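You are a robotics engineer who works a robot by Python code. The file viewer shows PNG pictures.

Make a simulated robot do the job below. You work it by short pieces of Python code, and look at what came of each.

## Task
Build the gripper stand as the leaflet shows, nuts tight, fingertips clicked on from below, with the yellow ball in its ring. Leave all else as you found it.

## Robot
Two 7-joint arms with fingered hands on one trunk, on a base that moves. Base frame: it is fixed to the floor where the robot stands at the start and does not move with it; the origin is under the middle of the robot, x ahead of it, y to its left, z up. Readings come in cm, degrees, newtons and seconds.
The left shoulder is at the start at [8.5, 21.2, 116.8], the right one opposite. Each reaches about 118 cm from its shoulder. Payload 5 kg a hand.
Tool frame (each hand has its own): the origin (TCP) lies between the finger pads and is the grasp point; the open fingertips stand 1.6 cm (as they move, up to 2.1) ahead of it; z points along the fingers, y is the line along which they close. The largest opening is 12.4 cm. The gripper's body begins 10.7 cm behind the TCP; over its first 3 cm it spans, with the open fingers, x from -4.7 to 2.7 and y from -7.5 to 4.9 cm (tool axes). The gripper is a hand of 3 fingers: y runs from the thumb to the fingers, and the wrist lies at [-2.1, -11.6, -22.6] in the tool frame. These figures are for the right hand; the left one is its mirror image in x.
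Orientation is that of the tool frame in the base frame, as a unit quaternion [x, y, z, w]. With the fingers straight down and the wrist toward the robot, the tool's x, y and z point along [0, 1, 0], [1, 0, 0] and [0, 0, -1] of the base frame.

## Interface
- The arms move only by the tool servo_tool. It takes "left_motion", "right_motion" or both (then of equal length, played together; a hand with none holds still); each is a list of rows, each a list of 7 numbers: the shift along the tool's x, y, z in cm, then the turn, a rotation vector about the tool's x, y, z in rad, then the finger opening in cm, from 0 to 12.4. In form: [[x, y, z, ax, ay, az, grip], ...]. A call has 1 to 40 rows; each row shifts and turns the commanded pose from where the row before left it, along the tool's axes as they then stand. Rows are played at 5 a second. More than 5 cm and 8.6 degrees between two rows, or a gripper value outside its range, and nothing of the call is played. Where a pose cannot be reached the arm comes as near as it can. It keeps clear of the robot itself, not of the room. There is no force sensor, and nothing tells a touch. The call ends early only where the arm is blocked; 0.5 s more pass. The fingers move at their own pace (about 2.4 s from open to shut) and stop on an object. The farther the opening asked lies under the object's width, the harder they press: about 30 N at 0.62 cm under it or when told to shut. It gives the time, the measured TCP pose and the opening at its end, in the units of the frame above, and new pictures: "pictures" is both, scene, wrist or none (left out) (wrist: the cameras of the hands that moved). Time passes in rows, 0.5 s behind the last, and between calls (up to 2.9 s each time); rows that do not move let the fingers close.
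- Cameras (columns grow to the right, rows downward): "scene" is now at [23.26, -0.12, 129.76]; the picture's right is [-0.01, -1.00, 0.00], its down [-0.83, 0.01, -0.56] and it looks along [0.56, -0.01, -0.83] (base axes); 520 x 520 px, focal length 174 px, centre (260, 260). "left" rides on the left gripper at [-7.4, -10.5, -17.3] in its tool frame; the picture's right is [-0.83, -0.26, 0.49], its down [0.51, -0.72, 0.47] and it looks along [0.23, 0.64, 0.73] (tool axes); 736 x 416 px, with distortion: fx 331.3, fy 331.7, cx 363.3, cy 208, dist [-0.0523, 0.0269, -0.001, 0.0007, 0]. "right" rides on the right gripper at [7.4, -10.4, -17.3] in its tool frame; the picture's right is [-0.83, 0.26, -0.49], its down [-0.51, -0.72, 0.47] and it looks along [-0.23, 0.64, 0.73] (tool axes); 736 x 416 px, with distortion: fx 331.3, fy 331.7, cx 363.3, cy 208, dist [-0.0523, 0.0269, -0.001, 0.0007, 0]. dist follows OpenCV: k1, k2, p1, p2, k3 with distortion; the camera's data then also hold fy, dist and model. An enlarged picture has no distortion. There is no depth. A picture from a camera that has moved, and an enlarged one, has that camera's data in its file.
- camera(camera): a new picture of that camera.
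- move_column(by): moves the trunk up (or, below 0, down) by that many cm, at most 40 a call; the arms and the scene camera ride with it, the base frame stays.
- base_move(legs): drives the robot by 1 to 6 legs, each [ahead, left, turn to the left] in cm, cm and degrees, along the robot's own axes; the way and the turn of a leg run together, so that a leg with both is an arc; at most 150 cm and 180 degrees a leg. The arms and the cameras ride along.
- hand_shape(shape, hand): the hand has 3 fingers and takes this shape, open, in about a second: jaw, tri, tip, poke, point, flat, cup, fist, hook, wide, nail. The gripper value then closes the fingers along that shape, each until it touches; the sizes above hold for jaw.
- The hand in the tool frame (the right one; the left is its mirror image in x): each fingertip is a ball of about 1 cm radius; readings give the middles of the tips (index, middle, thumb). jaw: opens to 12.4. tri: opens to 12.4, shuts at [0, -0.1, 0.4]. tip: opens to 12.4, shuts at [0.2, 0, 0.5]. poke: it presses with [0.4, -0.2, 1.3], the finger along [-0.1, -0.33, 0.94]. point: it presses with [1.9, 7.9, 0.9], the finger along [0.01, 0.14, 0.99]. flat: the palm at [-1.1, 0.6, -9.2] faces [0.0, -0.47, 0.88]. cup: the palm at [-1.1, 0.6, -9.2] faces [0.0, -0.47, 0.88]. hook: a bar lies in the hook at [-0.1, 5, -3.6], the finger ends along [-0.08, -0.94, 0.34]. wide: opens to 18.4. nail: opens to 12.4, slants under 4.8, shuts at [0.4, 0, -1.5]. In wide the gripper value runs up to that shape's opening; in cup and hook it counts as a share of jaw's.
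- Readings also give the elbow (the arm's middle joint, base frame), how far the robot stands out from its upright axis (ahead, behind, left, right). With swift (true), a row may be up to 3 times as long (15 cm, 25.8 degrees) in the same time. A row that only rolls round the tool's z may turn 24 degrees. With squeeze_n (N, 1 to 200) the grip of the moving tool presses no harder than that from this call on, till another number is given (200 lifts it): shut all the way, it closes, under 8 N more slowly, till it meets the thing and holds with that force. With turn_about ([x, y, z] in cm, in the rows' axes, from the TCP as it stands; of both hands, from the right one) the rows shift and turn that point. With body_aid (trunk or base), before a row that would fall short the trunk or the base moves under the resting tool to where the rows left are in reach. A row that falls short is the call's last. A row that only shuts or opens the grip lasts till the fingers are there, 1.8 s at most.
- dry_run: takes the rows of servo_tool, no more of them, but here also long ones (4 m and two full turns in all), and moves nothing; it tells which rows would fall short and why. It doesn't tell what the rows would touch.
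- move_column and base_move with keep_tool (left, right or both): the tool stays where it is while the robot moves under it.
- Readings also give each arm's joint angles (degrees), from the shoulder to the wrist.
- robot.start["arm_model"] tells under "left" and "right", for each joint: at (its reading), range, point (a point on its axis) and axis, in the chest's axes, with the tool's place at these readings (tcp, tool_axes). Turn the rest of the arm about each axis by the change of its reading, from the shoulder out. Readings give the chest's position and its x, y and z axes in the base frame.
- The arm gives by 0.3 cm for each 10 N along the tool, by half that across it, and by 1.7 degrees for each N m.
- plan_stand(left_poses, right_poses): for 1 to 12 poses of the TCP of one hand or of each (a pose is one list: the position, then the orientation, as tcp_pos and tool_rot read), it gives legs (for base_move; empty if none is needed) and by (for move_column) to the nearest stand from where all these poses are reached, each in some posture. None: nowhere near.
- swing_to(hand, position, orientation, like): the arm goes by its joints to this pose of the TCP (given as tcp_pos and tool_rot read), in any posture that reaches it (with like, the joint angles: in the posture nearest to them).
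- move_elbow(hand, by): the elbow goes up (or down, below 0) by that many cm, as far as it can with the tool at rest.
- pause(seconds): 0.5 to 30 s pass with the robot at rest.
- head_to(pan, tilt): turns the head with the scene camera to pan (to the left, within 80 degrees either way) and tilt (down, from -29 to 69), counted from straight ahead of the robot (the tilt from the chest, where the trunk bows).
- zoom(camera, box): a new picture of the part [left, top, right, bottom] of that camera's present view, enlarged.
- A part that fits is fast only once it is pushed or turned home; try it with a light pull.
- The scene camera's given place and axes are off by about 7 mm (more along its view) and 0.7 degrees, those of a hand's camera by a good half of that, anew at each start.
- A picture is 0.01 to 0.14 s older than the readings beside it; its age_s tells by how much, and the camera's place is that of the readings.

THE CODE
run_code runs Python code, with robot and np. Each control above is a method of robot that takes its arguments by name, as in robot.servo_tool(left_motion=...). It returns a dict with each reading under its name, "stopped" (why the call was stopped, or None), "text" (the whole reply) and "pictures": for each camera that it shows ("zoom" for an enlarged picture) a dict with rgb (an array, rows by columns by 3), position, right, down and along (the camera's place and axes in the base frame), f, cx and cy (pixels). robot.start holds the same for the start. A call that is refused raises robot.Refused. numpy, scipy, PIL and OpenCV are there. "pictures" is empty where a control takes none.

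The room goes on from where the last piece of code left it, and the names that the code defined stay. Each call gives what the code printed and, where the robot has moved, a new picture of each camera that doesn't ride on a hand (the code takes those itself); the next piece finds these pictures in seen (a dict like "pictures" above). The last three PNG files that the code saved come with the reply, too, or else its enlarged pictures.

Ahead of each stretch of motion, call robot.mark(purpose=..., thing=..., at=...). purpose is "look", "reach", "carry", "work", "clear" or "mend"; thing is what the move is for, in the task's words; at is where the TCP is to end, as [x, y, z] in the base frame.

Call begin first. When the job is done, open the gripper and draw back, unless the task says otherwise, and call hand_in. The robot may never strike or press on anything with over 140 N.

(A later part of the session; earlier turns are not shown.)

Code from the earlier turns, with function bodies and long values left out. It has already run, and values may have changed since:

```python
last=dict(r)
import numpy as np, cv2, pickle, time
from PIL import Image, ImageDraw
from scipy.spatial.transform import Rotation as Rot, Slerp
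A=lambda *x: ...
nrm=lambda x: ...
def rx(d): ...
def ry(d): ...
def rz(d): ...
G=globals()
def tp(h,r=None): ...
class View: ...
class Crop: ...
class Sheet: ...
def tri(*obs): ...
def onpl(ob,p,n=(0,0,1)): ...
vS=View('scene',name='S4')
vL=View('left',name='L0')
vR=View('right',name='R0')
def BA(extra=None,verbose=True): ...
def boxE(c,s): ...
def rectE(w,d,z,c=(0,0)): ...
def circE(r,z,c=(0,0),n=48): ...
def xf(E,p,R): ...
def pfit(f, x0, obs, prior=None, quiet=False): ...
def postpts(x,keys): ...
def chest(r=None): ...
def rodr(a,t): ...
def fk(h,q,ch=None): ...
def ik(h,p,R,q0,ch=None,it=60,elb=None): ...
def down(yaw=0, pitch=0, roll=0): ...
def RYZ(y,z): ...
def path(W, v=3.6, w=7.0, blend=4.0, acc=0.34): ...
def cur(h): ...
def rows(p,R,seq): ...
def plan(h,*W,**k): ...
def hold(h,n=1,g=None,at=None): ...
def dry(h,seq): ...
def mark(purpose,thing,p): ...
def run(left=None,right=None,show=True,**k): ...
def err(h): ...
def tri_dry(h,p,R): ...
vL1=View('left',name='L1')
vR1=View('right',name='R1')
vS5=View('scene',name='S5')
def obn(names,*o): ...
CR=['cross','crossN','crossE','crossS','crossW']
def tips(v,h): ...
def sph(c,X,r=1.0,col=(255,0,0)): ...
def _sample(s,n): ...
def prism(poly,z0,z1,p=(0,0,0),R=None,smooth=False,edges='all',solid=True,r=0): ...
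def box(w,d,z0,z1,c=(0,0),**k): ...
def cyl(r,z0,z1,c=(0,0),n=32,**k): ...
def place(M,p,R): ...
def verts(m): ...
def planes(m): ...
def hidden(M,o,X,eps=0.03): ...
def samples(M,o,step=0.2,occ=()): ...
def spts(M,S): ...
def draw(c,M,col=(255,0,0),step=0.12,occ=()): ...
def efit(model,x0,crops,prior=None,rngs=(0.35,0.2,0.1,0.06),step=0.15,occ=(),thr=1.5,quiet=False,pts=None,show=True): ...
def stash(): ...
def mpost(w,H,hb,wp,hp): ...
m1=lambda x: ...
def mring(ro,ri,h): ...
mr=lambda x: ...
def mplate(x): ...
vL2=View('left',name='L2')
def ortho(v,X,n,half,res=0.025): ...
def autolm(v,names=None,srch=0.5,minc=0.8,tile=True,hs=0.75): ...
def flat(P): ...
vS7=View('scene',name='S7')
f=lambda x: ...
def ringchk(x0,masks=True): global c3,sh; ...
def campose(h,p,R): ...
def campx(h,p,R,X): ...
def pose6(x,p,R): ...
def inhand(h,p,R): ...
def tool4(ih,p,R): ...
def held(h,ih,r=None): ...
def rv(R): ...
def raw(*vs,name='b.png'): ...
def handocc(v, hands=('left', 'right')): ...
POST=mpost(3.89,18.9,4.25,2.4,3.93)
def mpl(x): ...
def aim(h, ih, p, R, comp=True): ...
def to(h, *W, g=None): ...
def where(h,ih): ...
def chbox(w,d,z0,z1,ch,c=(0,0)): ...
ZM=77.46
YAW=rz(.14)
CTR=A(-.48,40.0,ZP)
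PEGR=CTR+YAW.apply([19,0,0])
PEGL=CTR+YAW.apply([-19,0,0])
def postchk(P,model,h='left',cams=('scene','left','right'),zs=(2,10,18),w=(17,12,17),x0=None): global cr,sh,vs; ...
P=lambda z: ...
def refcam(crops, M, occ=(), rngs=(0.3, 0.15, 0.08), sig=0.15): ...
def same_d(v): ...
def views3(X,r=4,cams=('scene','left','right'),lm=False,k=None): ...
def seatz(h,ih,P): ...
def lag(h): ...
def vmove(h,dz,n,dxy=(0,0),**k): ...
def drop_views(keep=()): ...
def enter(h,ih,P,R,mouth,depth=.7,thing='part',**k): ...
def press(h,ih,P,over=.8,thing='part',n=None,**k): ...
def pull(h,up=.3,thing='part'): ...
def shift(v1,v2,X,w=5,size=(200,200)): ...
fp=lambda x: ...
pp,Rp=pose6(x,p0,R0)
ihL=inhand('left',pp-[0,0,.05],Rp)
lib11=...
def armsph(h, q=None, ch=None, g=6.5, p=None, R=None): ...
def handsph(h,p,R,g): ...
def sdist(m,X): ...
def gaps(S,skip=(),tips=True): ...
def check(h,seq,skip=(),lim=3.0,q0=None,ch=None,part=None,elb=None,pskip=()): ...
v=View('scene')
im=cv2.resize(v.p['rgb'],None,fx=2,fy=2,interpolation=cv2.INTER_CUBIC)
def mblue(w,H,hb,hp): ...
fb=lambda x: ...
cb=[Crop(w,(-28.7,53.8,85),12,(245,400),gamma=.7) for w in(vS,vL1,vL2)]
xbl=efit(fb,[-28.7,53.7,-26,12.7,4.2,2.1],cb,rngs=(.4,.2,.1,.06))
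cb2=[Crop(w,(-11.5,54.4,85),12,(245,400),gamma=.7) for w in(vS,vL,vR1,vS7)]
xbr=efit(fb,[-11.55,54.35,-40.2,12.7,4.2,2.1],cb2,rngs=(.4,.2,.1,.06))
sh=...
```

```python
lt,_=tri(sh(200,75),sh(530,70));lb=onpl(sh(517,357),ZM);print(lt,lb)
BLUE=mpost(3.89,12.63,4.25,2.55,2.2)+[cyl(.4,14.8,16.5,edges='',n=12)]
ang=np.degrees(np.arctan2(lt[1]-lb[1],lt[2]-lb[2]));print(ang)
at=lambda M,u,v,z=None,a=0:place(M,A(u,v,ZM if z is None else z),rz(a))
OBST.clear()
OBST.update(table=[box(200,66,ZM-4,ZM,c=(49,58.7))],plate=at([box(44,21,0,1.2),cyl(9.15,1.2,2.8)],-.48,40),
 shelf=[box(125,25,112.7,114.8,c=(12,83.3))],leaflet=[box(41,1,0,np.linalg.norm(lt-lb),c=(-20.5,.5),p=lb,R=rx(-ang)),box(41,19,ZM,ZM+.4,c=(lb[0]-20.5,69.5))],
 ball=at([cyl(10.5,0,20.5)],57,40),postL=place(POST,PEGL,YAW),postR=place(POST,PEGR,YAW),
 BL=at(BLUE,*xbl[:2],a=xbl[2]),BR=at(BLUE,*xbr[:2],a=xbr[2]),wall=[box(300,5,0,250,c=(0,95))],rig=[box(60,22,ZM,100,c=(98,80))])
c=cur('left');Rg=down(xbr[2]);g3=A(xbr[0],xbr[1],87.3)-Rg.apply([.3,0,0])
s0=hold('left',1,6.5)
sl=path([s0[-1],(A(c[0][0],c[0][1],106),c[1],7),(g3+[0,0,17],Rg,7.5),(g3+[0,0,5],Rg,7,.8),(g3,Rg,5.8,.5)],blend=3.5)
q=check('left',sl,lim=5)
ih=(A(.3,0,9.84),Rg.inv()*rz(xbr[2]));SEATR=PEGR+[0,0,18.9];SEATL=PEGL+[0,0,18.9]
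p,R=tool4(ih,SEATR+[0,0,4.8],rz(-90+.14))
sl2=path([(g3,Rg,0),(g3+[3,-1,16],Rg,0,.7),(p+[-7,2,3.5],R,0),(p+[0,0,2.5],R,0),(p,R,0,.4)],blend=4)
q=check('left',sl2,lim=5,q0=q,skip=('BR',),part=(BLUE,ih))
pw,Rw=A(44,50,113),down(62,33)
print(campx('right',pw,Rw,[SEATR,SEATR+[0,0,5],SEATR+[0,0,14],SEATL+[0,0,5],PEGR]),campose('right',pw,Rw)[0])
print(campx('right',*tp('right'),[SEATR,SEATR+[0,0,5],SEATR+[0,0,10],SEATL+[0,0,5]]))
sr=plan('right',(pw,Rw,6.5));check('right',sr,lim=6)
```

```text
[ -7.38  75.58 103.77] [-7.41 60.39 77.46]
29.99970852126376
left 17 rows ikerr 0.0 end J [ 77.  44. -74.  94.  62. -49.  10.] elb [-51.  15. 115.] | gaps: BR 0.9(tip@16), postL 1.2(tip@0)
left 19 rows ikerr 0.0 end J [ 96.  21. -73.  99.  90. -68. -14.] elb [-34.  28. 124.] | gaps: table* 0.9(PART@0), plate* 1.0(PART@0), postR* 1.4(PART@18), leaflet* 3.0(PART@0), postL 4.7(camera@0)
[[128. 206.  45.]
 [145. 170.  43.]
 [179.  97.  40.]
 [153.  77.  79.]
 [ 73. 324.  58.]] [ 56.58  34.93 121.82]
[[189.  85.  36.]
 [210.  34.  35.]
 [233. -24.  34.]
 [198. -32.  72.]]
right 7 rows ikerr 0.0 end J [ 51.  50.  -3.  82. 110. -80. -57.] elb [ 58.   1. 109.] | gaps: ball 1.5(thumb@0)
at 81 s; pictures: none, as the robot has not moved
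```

```python
mark('clear','lower post',s0[-1][0]);run(left=s0,show=False)
mark('reach','blue post',g3);r=run(left=sl+hold('left',1,0,at=sl[-1]),right=sr)
if not r['stopped'] and 2.4<last['left_width']<4:
    ihL=inhand('left',(xbr[0],xbr[1],ZM),rz(xbr[2]));print(ihL[0]);OBST.pop('BR')
    p,R=tool4(ihL,SEATR+[0,0,4.8],rz(-90+.14));c=cur('left')
    sl=plan('left',(c[0]+[1,-.5,16],c[1],0,.7),(p+[-9,2,4],R,0),(p+[0,0,2.5],R,0),(p,R,0,.4),blend=4)
    check('left',sl,part=(BLUE,ihL))
    mark('carry','blue post',p);run(left=sl);where('left',ihL)
    vs=views3([SEATR+[0,0,-6],SEATR+[0,0,5],SEATR+[0,0,16]],4)
    raw(*vs[1:])
```

```text
stopped: None | t 87.5 base [-12.75, -17.92, 53.9] trunk [-51.1, 5.2]
  left [-11.31  53.96  87.35] y [0.652, 0.758, 0.0] z [-0.002, 0.002, -1.0] w 3.44 jaw elb [-51.  15. 114.] J [76, 44, -72, 94, 61, -50, 10]
  right [ 43.83  49.89 112.85] y [-0.741, 0.394, 0.544] z [-0.479, 0.257, -0.839] w 6.33 jaw elb [ 57.   1. 108.] J [51, 48, -1, 83, 108, -81, -57]
   err left (array([ 0.05, -0.18,  0.05]), array([0.12, 0.11, 0.17]))
   err right (array([-0.17, -0.11, -0.15]), array([ 0.04, -0.09, -0.05]))
[0.43 0.1  9.89]
left 19 rows ikerr 0.0 end J [ 96.  21. -73.  99.  89. -68. -14.] elb [-34.  28. 124.] | gaps: table* 0.9(PART@0), plate* 1.2(PART@0), postR* 1.4(PART@18), leaflet* 2.8(PART@0)
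stopped: None | t 91.8 base [-12.75, -17.92, 53.9] trunk [-51.1, 5.2]
  left [ 18.55  39.61 111.91] y [1.0, 0.007, -0.003] z [-0.004, 0.006, -1.0] w 3.1 jaw elb [-34.  28. 123.] J [94, 20, -71, 99, 88, -70, -14]
   err left (array([ 0.14,  0.02, -0.34]), array([0.2 , 0.22, 0.07]))
   part [ 18.62  40.1  102.02] [ -0.01   0.33 -89.79]
at 92 s; pictures: scene, b.png
```

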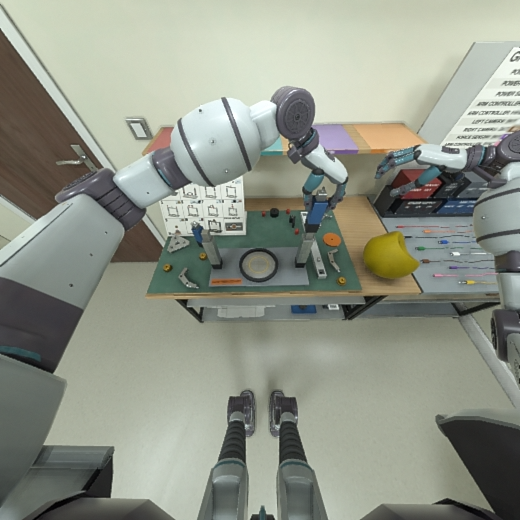

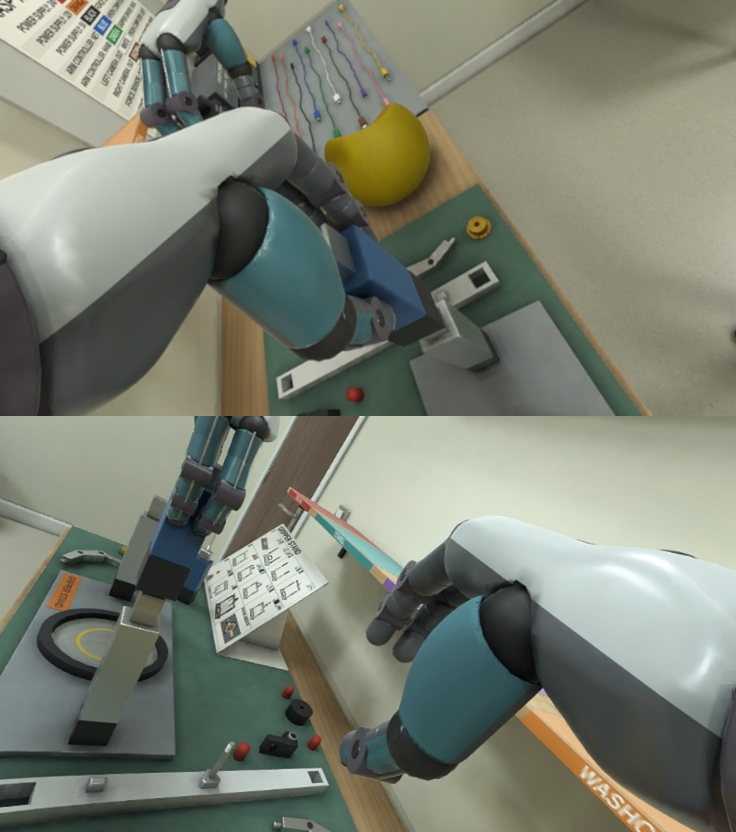

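```python
lib12=r'''
def jfit(parts,crops,fixed=(),occ=(),rngs=(.35,.2,.1,.06),sig=.12,step=.15,name='a.png',cols=3):
    # parts: (model,p,R,sigma[6]); each camera may turn a little
    vs=[]
    for c in crops:
        if c.v not in vs: vs.append(c.v)
    d0=[v.d.copy() for v in vs];n=len(parts)
    def mod(x):
        for i,v in enumerate(vs): v.d=d0[i]+np.r_[0,0,0,x[6*n+2*i:6*n+2*i+2],0]
        M=list(fixed)
        for i,(m,p,R,s) in enumerate(parts): M+=place(m,*pose6(x[6*i:6*i+6],p,R))
        return M
    S=np.concatenate([A(p[3]) for p in parts]+[[sig*(.5 if v.cam=='scene' else 1)]*2 for v in vs])
    x=efit(mod,np.zeros(len(S)),crops,prior=lambda x:x/S,rngs=rngs,occ=occ,quiet=True,step=step);mod(x)
    out=[pose6(x[6*i:6*i+6],p[1],p[2]) for i,p in enumerate(parts)]
    for i,(p,R) in enumerate(out): print('  part',i,p,'tilt/turn',rv(R*parts[i][2].inv()),'moved',x[6*i:6*i+3],'axis',R.apply([0,0,1]).round(3).tolist())
    print('  cams',x[6*n:]);G['sh']=Sheet(crops,cols,name);return out
FREE=(1,1,1,5,5,5)
'''
open('lib12.py','w').write(lib12);exec(lib12)
autolm(vs[1],['nutB','lens','F3a','F3b'],tile=True);autolm(vs[2],['lens','spacerhole','F1a','F1b','crossS','leafnutR'])
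cr=[Crop(v,SEATR+[0,0,3],w,(330,600),gamma=.7) for v,w in zip(vs,(13,11,16))]
(pl,Rl),(pp,Rp)=jfit([(POST,PEGR,YAW,(.08,.08,.05,1,1,2)),(BLUE,*held('left',ihL),FREE)],cr,occ=handocc(vs[0],['left']))
S_=pl+Rl.apply([0,0,18.9]);print(S_,Rl.inv().apply(pp-S_),rv(Rp*(Rl*rz(-90)).inv()))
```

```text
l53 
r54 lens(0.03,0.08;0.97) spacerhole(0.03,0.07;1.00) F1a(-0.05,0.05;0.98) F1b(-0.04,0.05;0.87) crossS(-0.05,0.05;0.95) leafnutR(0.09,0.10;0.96)
  part 0 [18.57 39.93 78.71] tilt/turn [-0.03  0.23  0.29] moved [ 0.05 -0.11  0.05] axis [0.004, 0.0, 1.0]
  part 1 [ 18.64  40.13 102.02] tilt/turn [ 0.38  0.16 -4.8 ] moved [0.03 0.03 0.  ] axis [0.006, -0.011, 1.0]
  cams [-0.06  0.02 -0.25 -0.34 -0.02 -0.16]
[18.64 39.94 97.61] [-0.02  0.19  4.41] [ 0.61  0.13 -5.03]
at 92 s; pictures: a.png
```

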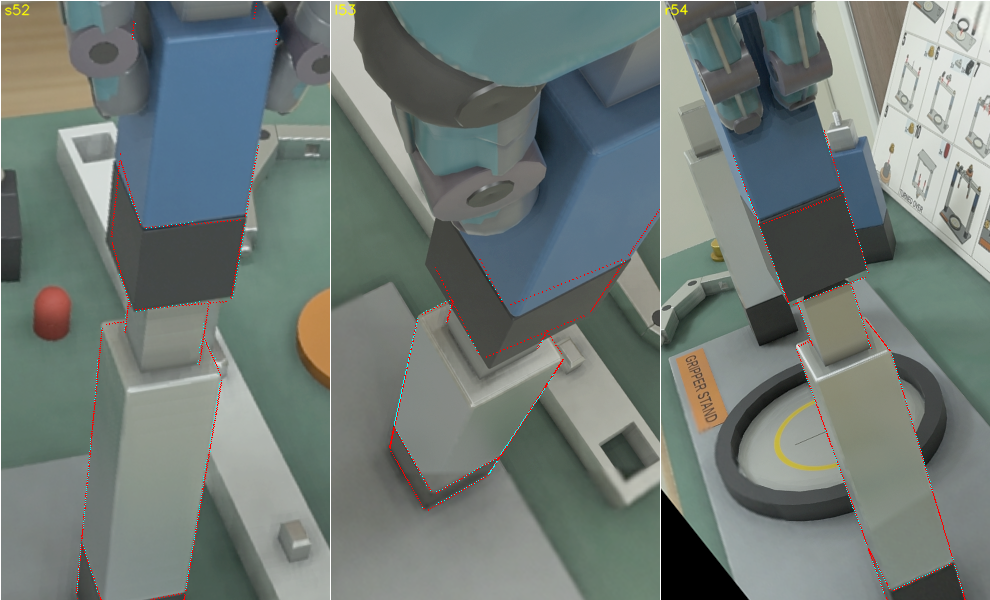

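```python
def cornerfit(picks,p,R,w=3.89):
    f=lambda x:[pose6(x,p,R)[1].apply([a*w/2,b*w/2,z])+pose6(x,p,R)[0] for (a,b,z),_ in picks]
    x=pfit(f,np.zeros(6),[sh(*q) for _,q in picks],prior=lambda x:x/A(1,1,1,3,3,5));return pose6(x,p,R)
pk=[((-1,-1,4.25),(143,228)),((1,-1,4.25),(247,215)),((-1,-1,0),(137,310)),((1,-1,0),(233,297)),((-1,1,0),(107,240)),
((-1,-1,4.25),(513,315)),((1,-1,4.25),(631,261)),((-1,1,4.25),(439,221)),((-1,-1,0),(488,361)),((1,-1,0),(590,311)),((-1,1,0),(426,264)),
((1,-1,4.25),(760,220)),((1,1,4.25),(843,189)),((1,-1,0),(789,301)),((1,1,0),(868,273))]
pp,Rp=cornerfit(pk,A(18.62,40.1,102.02),YAW)
(pl,Rl),(pp,Rp)=jfit([(POST,pl,Rl,(.08,.08,.05,1,1,2)),(BLUE,pp,Rp,FREE)],cr,occ=handocc(vs[0],['left'])[:4],rngs=(.15,.1,.06))
S_=pl+Rl.apply([0,0,18.9]);print(S_,Rl.inv().apply(pp-S_),rv(Rp*Rl.inv()))
```

```text
x [-0.07 -0.11  0.16 -0.02 -0.05 -0.07] 
 sd [0.02 0.02 0.02 0.3  0.33 0.34] 
 err [0.07 0.05 0.12 0.02 0.13 0.09 0.26 0.73 0.13 0.07 0.06 0.03 0.06 0.09 0.14]
  part 0 [18.57 39.91 78.75] tilt/turn [ 0.01 -0.03  0.11] moved [ 0.01 -0.02  0.04] axis [0.004, 0.0, 1.0]
  part 1 [ 18.49  39.9  102.24] tilt/turn [0.28 0.2  0.35] moved [-0.06 -0.09  0.06] axis [0.003, -0.005, 1.0]
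  cams [-0.04 -0.    0.03 -0.02  0.03 -0.02]
[18.64 39.92 97.65] [-0.17 -0.02  4.59] [ 0.27 -0.05 -0.13]
at 92 s; pictures: a.png
```

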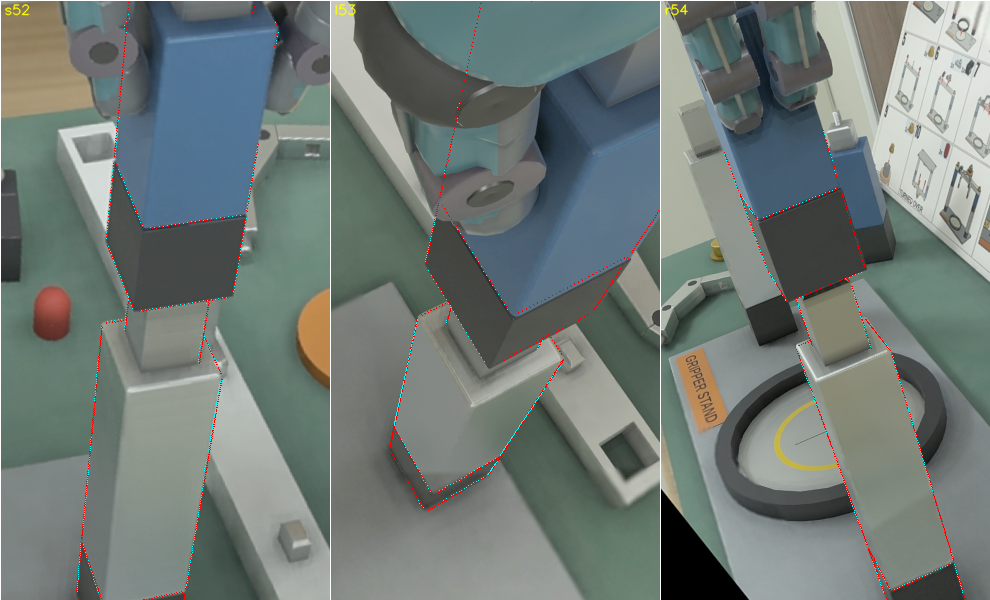

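```python
ihL=inhand('left',pp,Rp)
if enter('left',ihL,S_,Rl,4,thing='blue post'):
    press('left',ihL,S_,over=.7,thing='blue post')
    vb=View('right');same_d(vb);vb.look(SEATR+[0,0,2],5)
    pull('left',.6,'blue post')
    vc=View('right');same_d(vc);vc.look(SEATR+[0,0,2],5)
    print(shift(vb,vc,S_+[1.9,-1.9,4.2],2.6),shift(vb,vc,S_+[1.9,-1.9,-1.2],2.))
    sh=Sheet([Crop(w,SEATR+[0,0,1.5],12,(490,400),gamma=.7) for w in(vb,vc)],2)
```

```text
entered: part-seat [ 0.09 -0.17  3.41] [-0.24 -0.05  0.38] err [ 0.22 -0.11 -0.23] [-0.04  0.17  0.45] lag change 0.11 w 3.1
pressed: part-seat [ 0.07 -0.21  0.16] err [ 0.15 -0.19  0.63] [ 0.21 -0.09  0.45] w 3.11
pulled: rose 0.46 err [ 0.01 -0.04 -0.14] [0.01 0.02 0.45]
[-0.11 -0.08] [-0.12 -0.11]
at 96 s; pictures: scene, a.png
```

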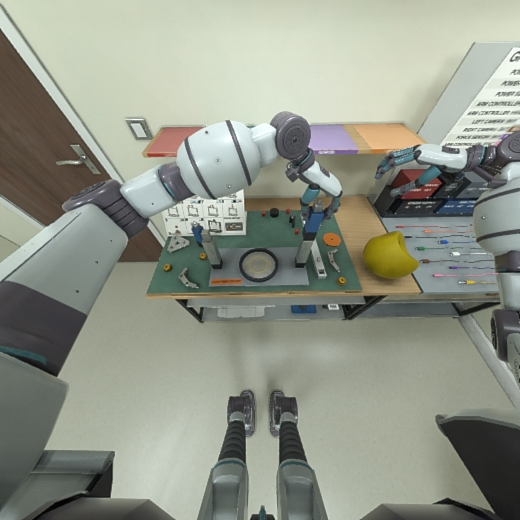

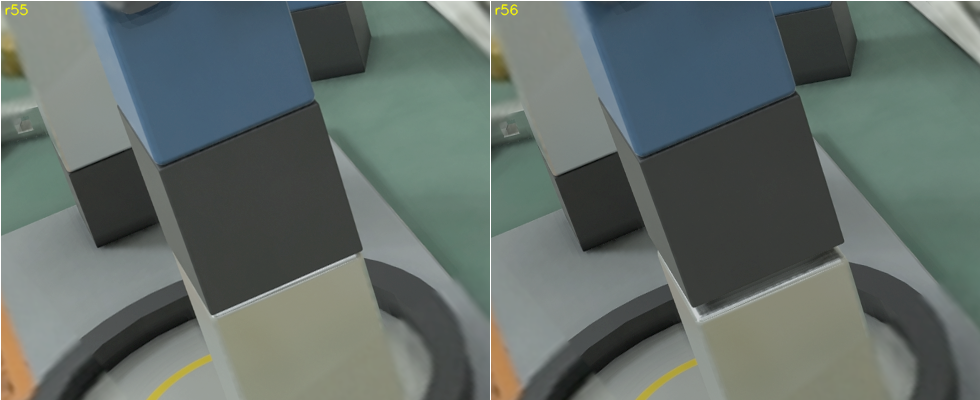

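```python
press('left',ihL,S_+[0,0,.15],over=.45,thing='blue post')
OBST['blueR']=place(BLUE,SEATR,YAW);OBST['postR']=place(POST,PEGR,YAW)
c=cur('left');Rg=down(xbl[2]);g3=A(xbl[0],xbl[1],87.3)-Rg.apply([.3,0,0])
s0=to('left',(c[0]+[0,0,.3],c[1],1));s0+=hold('left',1,6.5,at=s0[-1])
sl=path([s0[-1],(A(c[0][0],c[0][1],119.5),c[1],7),(A(-5,46,119),down(-62),7.5),(g3+[0,0,19],Rg,7.5),(g3+[0,0,5],Rg,7,.8),(g3,Rg,5.8,.5)],blend=3.5)
q=check('left',sl,lim=5)
ih=(A(.3,0,9.84),Rg.inv()*rz(xbl[2]))
p,R=tool4(ih,SEATL+[0,0,4.8],rz(.14))
sl2=path([(g3,Rg,0),(g3+[0,-1,19],Rg,0,.7),(p+[-3.5,6,3.5],R,0),(p+[0,0,2.5],R,0),(p,R,0,.4)],blend=4)
q=check('left',sl2,lim=5,q0=q,skip=('BL',),part=(BLUE,ih))
```

```text
pressed: part-seat [ 0.04 -0.19  0.15] err [ 0.15 -0.18  0.46] [0.26 0.02 0.45] w 3.1
left 27 rows ikerr 0.0 end J [ 76.  58. -74.  96.  63. -44.  16.] elb [-59.   8. 118.] | gaps: BL 0.9(tip@26), blueR 1.2(tip@0), postL 4.2(camera@26)
left 16 rows ikerr 0.0 end J [ 98.  61. -75. 130.  56. -84.  69.] elb [-61.   9. 129.] | gaps: table* 0.9(PART@0), postL* 1.4(PART@15), leaflet* 3.7(PART@0), postL 4.8(camera@0)
at 97 s; pictures: scene
```

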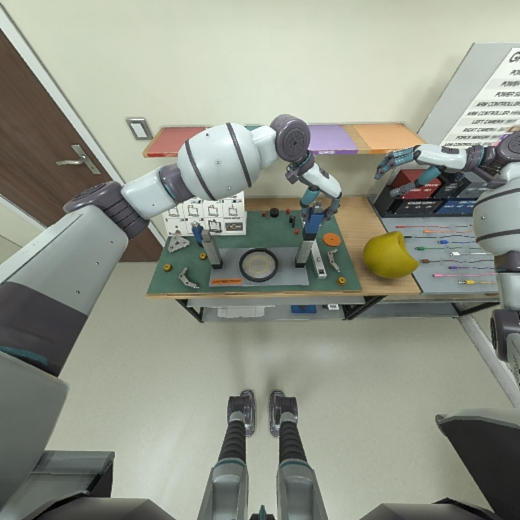

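```python
mark('clear','blue post',s0[-1][0]);run(left=s0,show=False)
mark('reach','blue post',g3);r=run(left=sl+hold('left',1,0,at=sl[-1]))
if not r['stopped'] and 2.4<last['left_width']<4:
    ihL=inhand('left',(xbl[0],xbl[1],ZM),rz(xbl[2]));print(ihL[0]);OBST.pop('BL')
    p,R=tool4(ihL,SEATL+[0,0,5.1],rz(.14));c=cur('left')
    sl=plan('left',(c[0]+[0,-1,19],c[1],0,.7),(p+[-3.5,6,3.5],R,0),(p+[0,0,2.5],R,0),(p,R,0,.4),blend=4)
    mark('carry','blue post',p);run(left=sl);where('left',ihL)
    vs=views3([SEATL+[0,0,-8],SEATL+[0,0,5],SEATL+[0,0,14]],4)
    cr=[Crop(v,SEATL+[0,0,3],w,(330,600),gamma=.7) for v,w in zip(vs,(13,11,16))]
    p0,R0=held('left',ihL)
    (pl,Rl),(pp,Rp)=jfit([(POST,PEGL+[0,0,.08],YAW,(.08,.08,.05,1,1,2)),(BLUE,p0+[0,0,.1],R0,FREE)],cr,occ=handocc(vs[0],['left'])[:4]+OBST['blueR']+OBST['postR'],rngs=(.45,.3,.2,.1,.06))
    S_=pl+Rl.apply([0,0,19]);print(S_,Rl.inv().apply(pp-S_),rv(Rp*Rl.inv()))
```

```text
stopped: None | t 106.2 base [-12.75, -17.92, 53.9] trunk [-51.1, 5.2]
  left [-28.39  53.38  87.21] y [0.445, 0.896, 0.003] z [-0.0, 0.004, -1.0] w 3.7 jaw elb [-59.   7. 118.] J [73, 58, -71, 96, 62, -45, 16]
   err left (array([ 0.04, -0.26, -0.09]), array([0.23, 0.02, 0.01]))
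[0.43 0.19 9.75]
stopped: None | t 109.9 base [-12.75, -17.92, 53.9] trunk [-51.1, 5.2]
  left [-18.9   39.51 112.22] y [-0.003, 1.0, 0.005] z [-0.006, 0.004, -1.0] w 3.36 jaw elb [-60.   9. 125.] J [90, 60, -66, 130, 54, -88, 66]
   err left (array([ 0.13, -0.23, -0.19]), array([0.06, 0.2 , 0.03]))
   part [-19.39  39.74 102.47] [0.06 0.2  0.17]
  part 0 [-19.49  39.96  78.77] tilt/turn [-0.26 -0.26 -0.77] moved [-0.01  0.01  0.03] axis [-0.005, 0.005, 1.0]
  part 1 [-19.36  39.85 102.63] tilt/turn [-0.17 -0.29  1.42] moved [0.03 0.11 0.05] axis [-0.001, 0.002, 1.0]
  cams [ 0.02  0.01 -0.13  0.05  0.01  0.2 ]
[-19.58  40.05  97.77] [ 0.24 -0.22  4.86] [0.14 0.19 2.22]
at 110 s; pictures: scene, a.png
```

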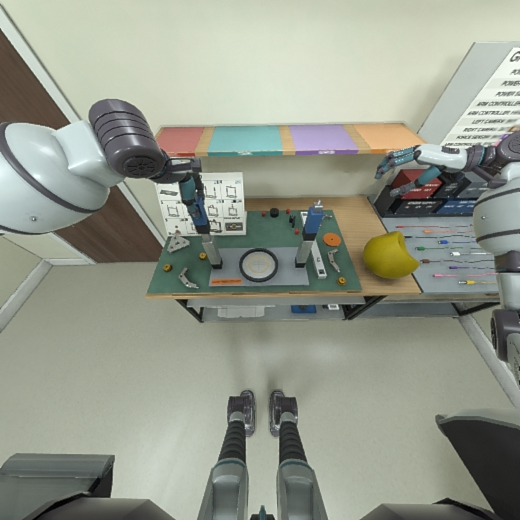

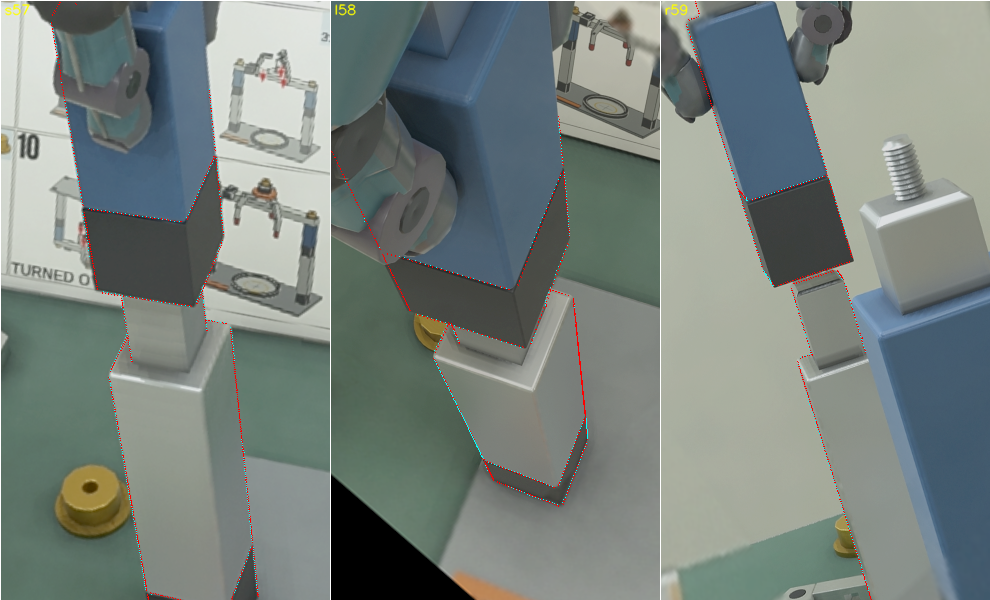

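```python
ihL=inhand('left',pp,Rp)
if enter('left',ihL,S_,rz(-.2),4,thing='blue post'):
    press('left',ihL,S_,over=.7,thing='blue post')
    vb=View('right');same_d(vb);vb.look([SEATL+[0,0,2],SEATR+[0,0,14]],4)
    sh2=Sheet([Crop(vb,SEATL+[0,0,1.5],12,(490,400),gamma=.7),Crop(vb,SEATR+[0,0,14.5],7,(490,400),gamma=.7)],2,'b.png')
v19=VIEWS['l19'];print(len(v19.tiles),len(VIEWS['r20'].tiles))
sh=Sheet([Crop(w,X,9,(330,300),gamma=1.3) for w in(vR,vS,v19) for X in((31,35.5,79.5),(28.7,55,81),(26.5,73,79.5))],3)
```

```text
entered: part-seat [ 0.   -0.09  3.39] [-0.23 -0.11  0.09] err [ 0.11 -0.28 -0.1 ] [-0.17  0.1   0.12] lag change 0.09 w 3.36
pressed: part-seat [-0.1   0.02 -0.1 ] err [ 0.03 -0.2   0.49] [0.05 0.16 0.12] w 3.39
8 6
at 113 s; pictures: scene, b.png, a.png
```

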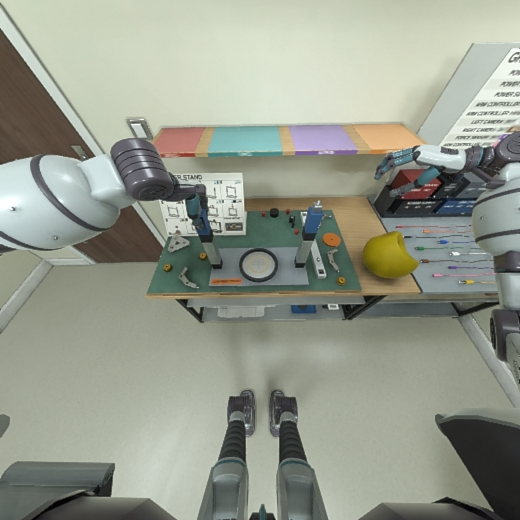

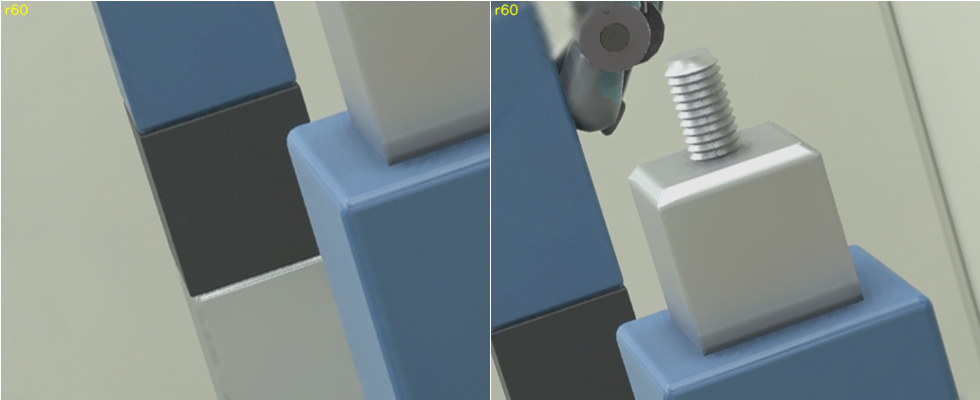

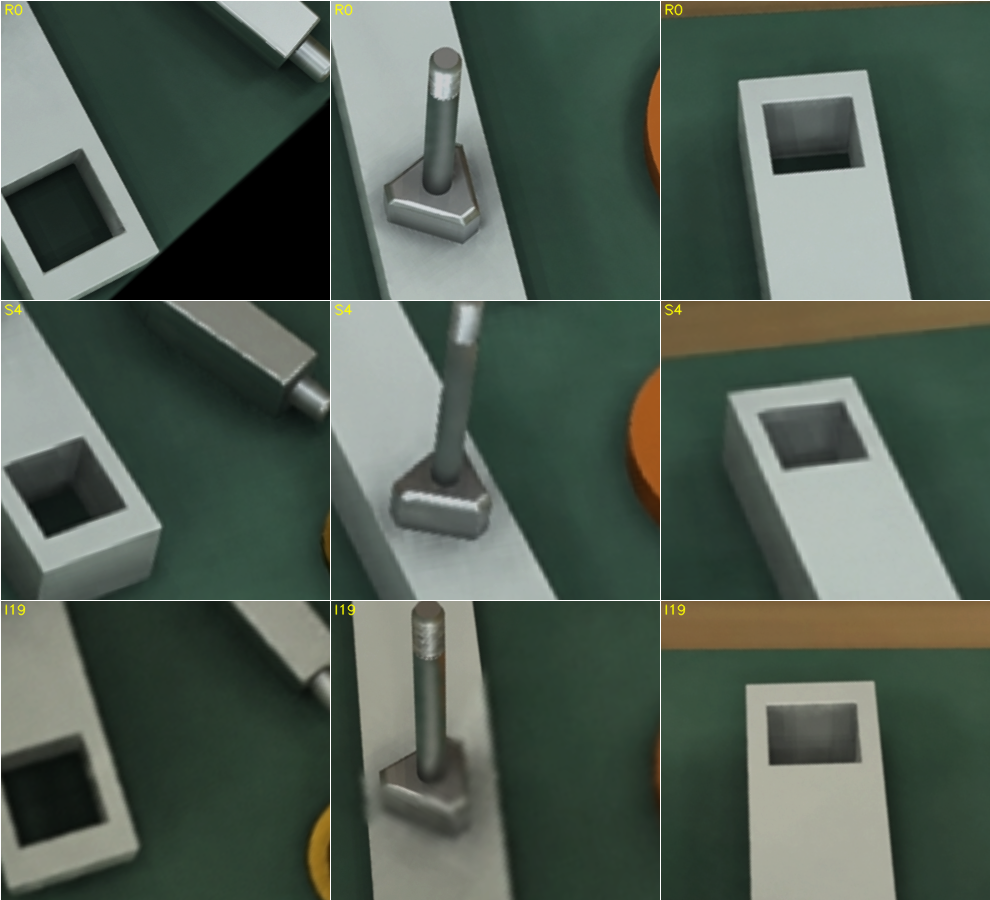

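```python
OBST['blueL']=place(BLUE,SEATL,YAW)
pk=[(('h',-1,1,-1),(81,149)),(('h',-1,-1,-1),(125,232)),(('h',-1,-1,1),(44,272)),(('e',-1,-1,1),(159,252)),
(('h',1,1,1),(762,103)),(('h',1,1,-1),(852,96)),(('h',1,-1,-1),(865,167)),(('h',1,-1,1),(773,174)),(('e',1,1,1),(738,80)),(('e',1,-1,1),(867,70)),
(('h',-1,1,-1),(84,437)),(('h',-1,-1,-1),(126,507)),(('h',-1,-1,1),(47,538)),(('h',-1,1,1),(4,467)),(('e',-1,-1,1),(161,526)),(('e',-1,1,1),(42,571)),(('e',-1,-1,0),(149,575)),
(('h',1,1,1),(757,412)),(('h',1,1,-1),(843,401)),(('h',1,-1,-1),(869,459)),(('h',1,-1,1),(781,470)),(('e',1,1,1),(727,393)),(('e',1,-1,1),(852,377)),
(('h',1,1,1),(766,705)),(('h',1,1,-1),(857,703)),(('h',1,-1,-1),(861,764)),(('h',1,-1,1),(769,766)),(('e',1,1,1),(746,685)),(('e',1,-1,1),(874,681)),(('b',0,0,0),(445.5,58)),(('b',0,0,0),(428,610))]
def bp(x):
    u,v,a,L,w,h,d,s,hb=x;o=[]
    for (k,a1,a2,a3),_ in pk:
        o.append({'h':(a1*d+a2*s/2,a3*s/2,h),'e':(a1*L/2,a2*w/2,a3*h),'b':(0,0,hb)}[k])
    return rz(a).apply(o)+[u,v,ZM]
xb=pfit(bp,[28,54,93,42,3.6,2.3,19,2.6,9],[sh(*q) for _,q in pk])
pb,Rb=A(xb[0],xb[1],ZM),rz(xb[2])
loc=lambda X:Rb.inv().apply(X-pb)
print([loc(onpl(sh(*q),ZM+xb[5])) for q in[(387,214),(462,242),(480,230)]])
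print([loc(onpl(sh(*q),ZM+xb[5]+1.0)) for q in[(385,186),(386,201),(464,226),(479,213),(462,143),(437,186)]])
sh2=Sheet([Crop(w,pb+Rb.apply(X),6,(330,300),gamma=1.3) for X in((-12.5,0,2.6),(0,0,3)) for w in(vR,VIEWS['r20'],VIEWS['r54'])],3,'b.png')
```

```text
x [26.94 54.16 92.3  42.41  3.59  2.48 19.04  2.48 10.52] 
 sd [0.01 0.02 0.02 0.04 0.02 0.03 0.02 0.01 0.06] 
 err [0.05 0.08 0.03 0.04 0.04 0.03 0.03 0.   0.03 0.02 0.04 0.02 0.07 0.07 0.01 0.04 0.06 0.02 0.03 0.06 0.04 0.03 0.01 0.01 0.03 0.06 0.04 0.01 0.02 0.02 0.01]
[array([-0.03,  1.37,  2.48]), array([-1.27, -0.45,  2.48]), array([-1.02, -1.01,  2.48])]
[array([0.33, 1.36, 3.48]), array([-0.11,  1.42,  3.48]), array([-1.26, -0.46,  3.48]), array([-0.97, -0.95,  3.48]), array([ 1.19, -0.97,  3.48]), array([ 0.05, -0.02,  3.48])]
at 113 s; pictures: b.png
```

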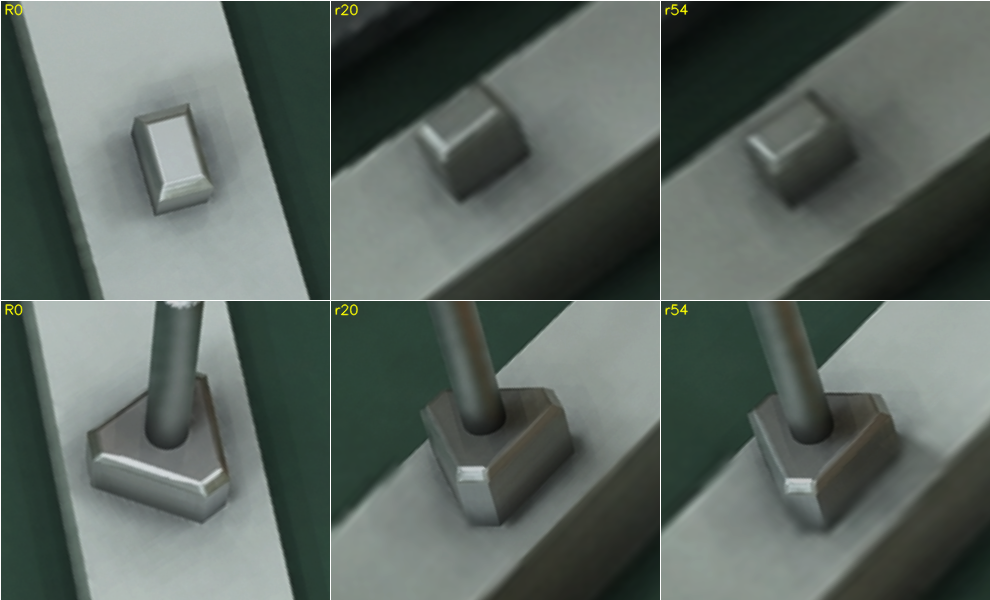

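```python
print([loc(onpl(sh2(*q),ZM+2.48+.9)) for q in[(133,118),(188,104),(213,189),(158,201)]],[loc(onpl(sh2(*q),ZM+2.48)) for q in[(155,214),(208,203)]])
c=cur('left')
pw,Rw=A(-42,47,122),down(-55,25)
print(campx('left',pw,Rw,[SEATL+[0,0,13],SEATL+[0,0,20],SEATR+[0,0,14],PEGL,CTR+[0,0,35]]),campose('left',pw,Rw)[0])
s0=to('left',(c[0]+[0,0,.35],c[1],1));s0+=hold('left',1,6.5,at=s0[-1])
sl=path([s0[-1],(A(c[0][0],c[0][1],120),c[1],7),(pw,Rw,6)],blend=3.5)
check('left',sl,lim=5);dry('left',sl)
```

```text
[array([-11.95,   0.5 ,   3.38]), array([-11.96,  -0.53,   3.38]), array([-13.58,  -0.53,   3.38]), array([-13.54,   0.48,   3.38])] [array([-13.58,   0.49,   2.48]), array([-13.63,  -0.5 ,   2.48])]
[[568. 176.  40.]
 [545. 119.  37.]
 [584.  37.  74.]
 [639. 351.  64.]
 [572.  72.  55.]] [-51.5   31.31 133.26]
left 14 rows ikerr 0.0 end J [ 83.  80. -56.  96. 131. -54. -51.] elb [-67.  -6. 130.] | gaps: blueL 1.2(tip@0)
left 14 rows: every row is in reach
left fingertips at the last pose, as now bent (base frame): [[-4.5, 61.6, 122.8], [-4.5, 64.0, 122.8], [-9.5, 62.4, 120.6]]
at 113 s; pictures: scene
```

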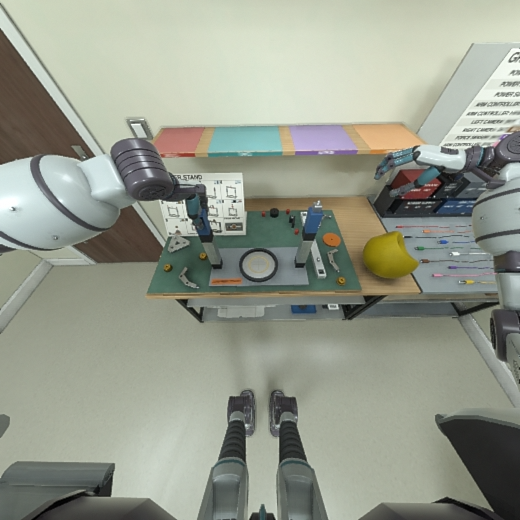

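```python
pw=A(-42,50,122);Rw=down(-60,25)
sl=path([s0[-1],(A(c[0][0],c[0][1],120),c[1],7),(pw,Rw,6)],blend=3.5)
mark('clear','blue post',pw);run(left=s0,show=False);run(left=sl)
vs=views3([SEATL+[0,0,3],SEATL+[0,0,14],SEATR+[0,0,3],SEATR+[0,0,14]],4,k=5)
autolm(vs[1],['nutA','nutB','F1a','F1b','lens','spacerhole']+CR);autolm(vs[0],['nutA','nutB','F1a','F1b']+CR);autolm(vs[2],['lens','spacerhole','F1a','F1b','crossS','leafnutR','nutA'])
BA(flat,False);print([v.d for v in vs])
BLUE=[box(3.89,3.89,0,4.25,edges='btV'),box(3.89,3.89,4.25,12.63,edges='TV'),box(2.4,2.4,12.63,14.85,edges='V'),box(2.1,2.1,14.85,15.03,edges=''),cyl(.37,15.03,16.7,edges='V',n=16)]
SEATL=PEGL+[0,0,19];SEATR=PEGR+[0,0,19]
cr=[Crop(v,S+[0,0,8],w,(330,500),gamma=.7) for S in(SEATL,SEATR) for v,w in zip(vs,(11,12,13))]
(pL,RL),(pR,RR)=jfit([(BLUE,SEATL,YAW,(.3,.3,.1,1,1,3)),(BLUE,SEATR,YAW,(.3,.3,.1,1,1,3))],cr,sig=.06,rngs=(.45,.3,.2,.1,.06))
print(pL+RL.apply([0,0,15]),pR+RR.apply([0,0,15]))
```

```text
stopped: None | t 118.7 base [-12.75, -17.92, 53.9] trunk [-51.1, 5.2]
  left [-41.95  49.78 121.99] y [0.784, 0.455, 0.422] z [0.364, 0.212, -0.907] w 6.05 jaw elb [-66.  -1. 127.] J [80, 74, -49, 88, 129, -62, -54]
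   err left (array([ 0.05, -0.22, -0.01]), array([0.  , 0.07, 0.14]))
l62 nutB(0.10,-0.25;0.96) lens(0.04,-0.33;0.92) spacerhole(0.07,-0.36;0.99) crossS(0.01,-0.34;0.90)
s61 nutA(-0.01,-0.03;0.98) nutB(0.04,-0.01;0.96) F1a(0.01,-0.03;0.99) F1b(0.02,-0.03;0.93) cross(-0.01,-0.04;0.94) crossN(-0.00,-0.04;0.96) crossE(-0.03,-0.04;0.96) crossS(-0.01,-0.03;0.96) crossW(0.00,-0.03;0.97)
r63 lens(0.25,-0.06;0.97) spacerhole(0.30,-0.13;0.99) F1a(0.44,0.04;0.99) F1b(0.43,0.06;0.90) crossS(0.27,0.07;0.95) leafnutR(0.27,-0.04;0.97)
cost 43.0 n 264
scene [-0.12 -1.23 -0.18  0.52 -0.73  0.02] +- [0.16 0.23 0.16 0.15 0.11 0.08]
left [-0.21 -0.15 -0.22  0.14 -0.28  0.12] +- [0.11 0.11 0.1  0.08 0.09 0.07]
right [-0.51  0.34 -0.35  0.06 -0.35  0.2 ] +- [0.1  0.08 0.09 0.07 0.06 0.06]
[array([ 0.  , -0.  , -0.  ,  0.01, -0.  , -0.  ]), array([-0.02,  0.01,  0.01, -0.03, -0.11,  0.  ]), array([-0.01, -0.03, -0.  ,  0.07,  0.01,  0.02])]
  part 0 [-19.6   39.81  97.74] tilt/turn [-0.05  0.09 -1.45] moved [-0.12 -0.15  0.08] axis [0.002, 0.001, 1.0]
  part 1 [18.52 39.97 97.69] tilt/turn [-0.14  0.07  0.86] moved [-0.   -0.08  0.03] axis [0.001, 0.003, 1.0]
  cams [-0.05 -0.   -0.01 -0.06  0.04 -0.06]
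[-19.57  39.82 112.74] [ 18.54  40.01 112.69]
at 119 s; pictures: scene, a.png
```

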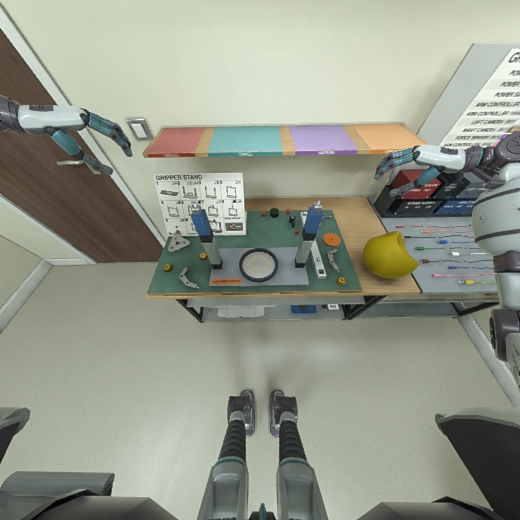

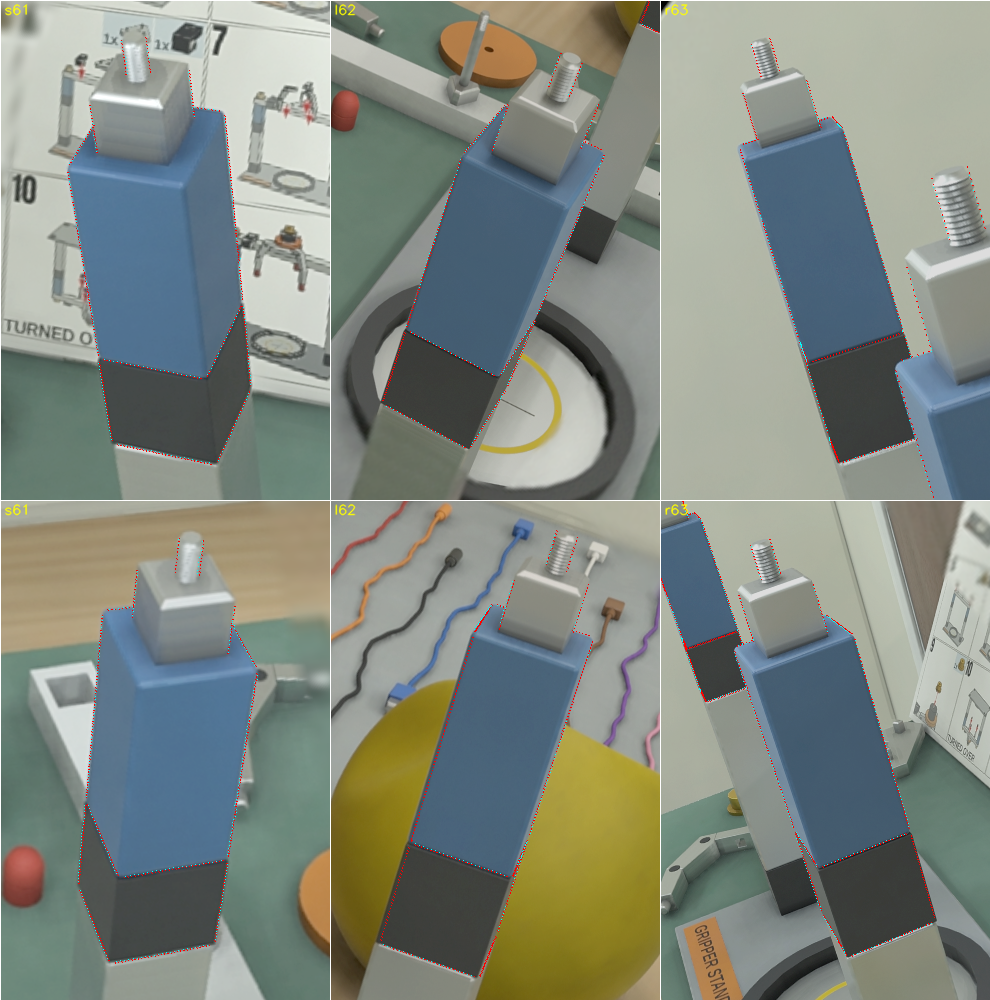

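```python
KEY=[(0.27,1.38),(-0.27,1.38),(-1.33,-.46),(-1.06,-.92),(1.06,-.92),(1.33,-.46)]
BEAM=[box(42.4,3.6,0,2.49),box(2.48,2.48,2.49,2.49,c=(19.02,0),solid=False,edges='t'),box(2.48,2.48,2.49,2.49,c=(-19.02,0),solid=False,edges='t'),prism(KEY,2.49,3.6,edges=''),cyl(.38,3.6,10.5,edges='V',n=12),box(1.6,1.0,2.49,3.5,c=(-12.77,0),edges='')]
OBST['blueL']=place(BLUE,pL,RL);OBST['blueR']=place(BLUE,pR,RR);OBST['beam']=place(BEAM,pb,Rb)
OBST['ball']=at([cyl(10.4,0,14),cyl(8.5,14,18),cyl(5.5,18,20.6)],57,40)
Rg=down(92.3);g4=pb+[0,0,1.85]+Rg.apply([.17,0,0])
sr=plan('right',(g4+[2,0,20],Rg,6.5),(g4+[0,0,9],Rg,6.5,.8),(g4,Rg,5.6,.45),blend=4)
q=check('right',sr,lim=6);dry('right',sr)
ih=(Rg.inv().apply(pb-g4),Rg.inv()*Rb)
BC=A(-.515,39.915,110.33);BR_=rz(.29)
p,R=tool4(ih,BC+[0,0,5.2],BR_)
def beampath(c,p,R): return path([c,(c[0]+[0,0,5],c[1],0,.5),(c[0]+[3,-8,20],c[1],0),(A(28,45,119.5),down(82),0),(p+[6,1,2],rz(18)*R,0),(p+[0,0,1.5],R,0,.7),(p,R,0,.4)],blend=4,w=5.5)
sr2=beampath((g4,Rg,0),p,R)
BEAMP=[box(2,3.6,0,2.49,c=(x,0)) for x in np.linspace(-20.2,20.2,21)]
q=check('right',sr2,lim=6,q0=q,skip=('beam',),part=(BEAMP,ih))
```

```text
right 17 rows ikerr 0.0 end J [ 69.  36. -56.  62.  96. -76. -83.] elb [ 48.  14. 109.] | gaps: beam 0.4(palm@16), table 2.2(thumb@16), plate 2.3(finger@16), ball 4.2(fore@16)
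right 17 rows: every row is in reach
right fingertips at the last pose, as now bent (base frame): [[49.0, 30.1, 78.8], [50.3, 32.2, 78.8], [56.6, 26.2, 79.0]]
right 31 rows ikerr 0.0 end J [117.  33. -91. 122.  62. -88.  88.] elb [ 45.  23. 140.] | gaps: table* 0.9(PART@0), blueL* 1.8(PART@30), blueR* 1.8(PART@30), table 3.1(thumb@0), plate 3.7(finger@0), plate* 3.8(PART@0), blueR 3.8(tip@18), shelf* 4.1(PART@11), ball 4.7(fore@0), postR* 5.2(PART@0)
at 119 s; pictures: scene
```

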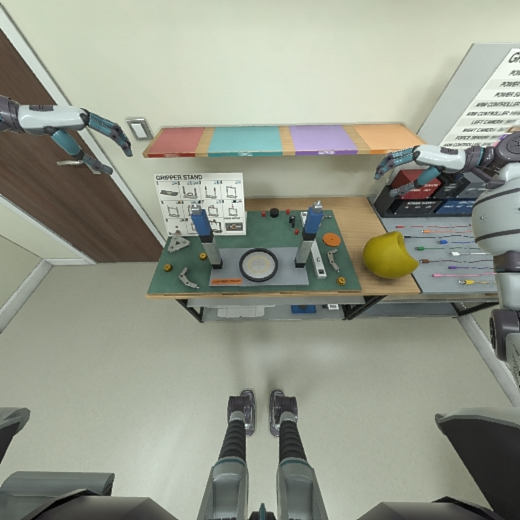

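```python
mark('reach','beam',g4);r=run(right=sr+hold('right',1,0,at=sr[-1]),squeeze_n=60)
print(last['right_fingertips'])
if not r['stopped'] and 2.2<last['right_width']<3.9:
    ihR=inhand('right',pb,Rb);print(ihR[0]);OBST.pop('beam')
    c=cur('right');sr=plan('right',(c[0]+[0,0,5],c[1],0,.5),(c[0]+[2,-5,14],c[1],0,.7))
    mark('carry','beam',BC+[0,0,7]);run(right=sr);where('right',ihR)
    p0,R0=held('right',ihR);E=[p0+R0.apply([x,0,2]) for x in(-19,-12,19)]
    vs=views3(E,3.5,k=4);raw(*vs[1:])
    cr=[Crop(v,e,13,(330,330),gamma=1.2) for e in(E[0]+R0.apply([2,0,0]),E[2]) for v in vs]
    (pp,Rp),=jfit([(BEAM,p0,R0,FREE)],cr,occ=handocc(vs[0],['right'])+sum([OBST[k] for k in('blueL','blueR','postL','postR')],[]),rngs=(.6,.4,.2,.1,.06))
```

```text
stopped: None | t 124.3 base [-12.75, -17.92, 53.9] trunk [-51.1, 5.2]
  right [26.87 53.72 79.23] y [-0.999, -0.038, 0.002] z [-0.002, 0.001, -1.0] w 2.87 jaw elb [ 44.  12. 104.] J [61, 30, -35, 62, 81, -86, -83]
   err right (array([-0.08, -0.27, -0.08]), array([ 0.05,  0.1 , -0.13]))
[[0.91, 2.36, 0.57], [-1.61, 2.37, 0.52], [0.04, -2.58, 0.34]]
[-0.43 -0.09  1.77]
stopped: None | t 126.4 base [-12.75, -17.92, 53.9] trunk [-51.1, 5.2]
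  right [29.02 48.88 93.14] y [-0.999, -0.038, -0.001] z [0.001, 0.002, -1.0] w 2.83 jaw elb [ 51.   9. 106.] J [60, 39, -31, 82, 86, -93, -69]
   err right (array([ 0.08, -0.11, -0.17]), array([ 0.1 , -0.05, -0.13]))
   part [29.1  49.32 91.37] [-0.08 -0.16 92.3 ]
  part 0 [29.07 49.23 91.28] tilt/turn [ 0.35 -0.32  0.44] moved [-0.02 -0.08 -0.09] axis [-0.008, -0.007, 1.0]
  cams [ 0.01 -0.04 -0.05 -0.15 -0.17 -0.05]
at 126 s; pictures: scene, b.png, a.png
```

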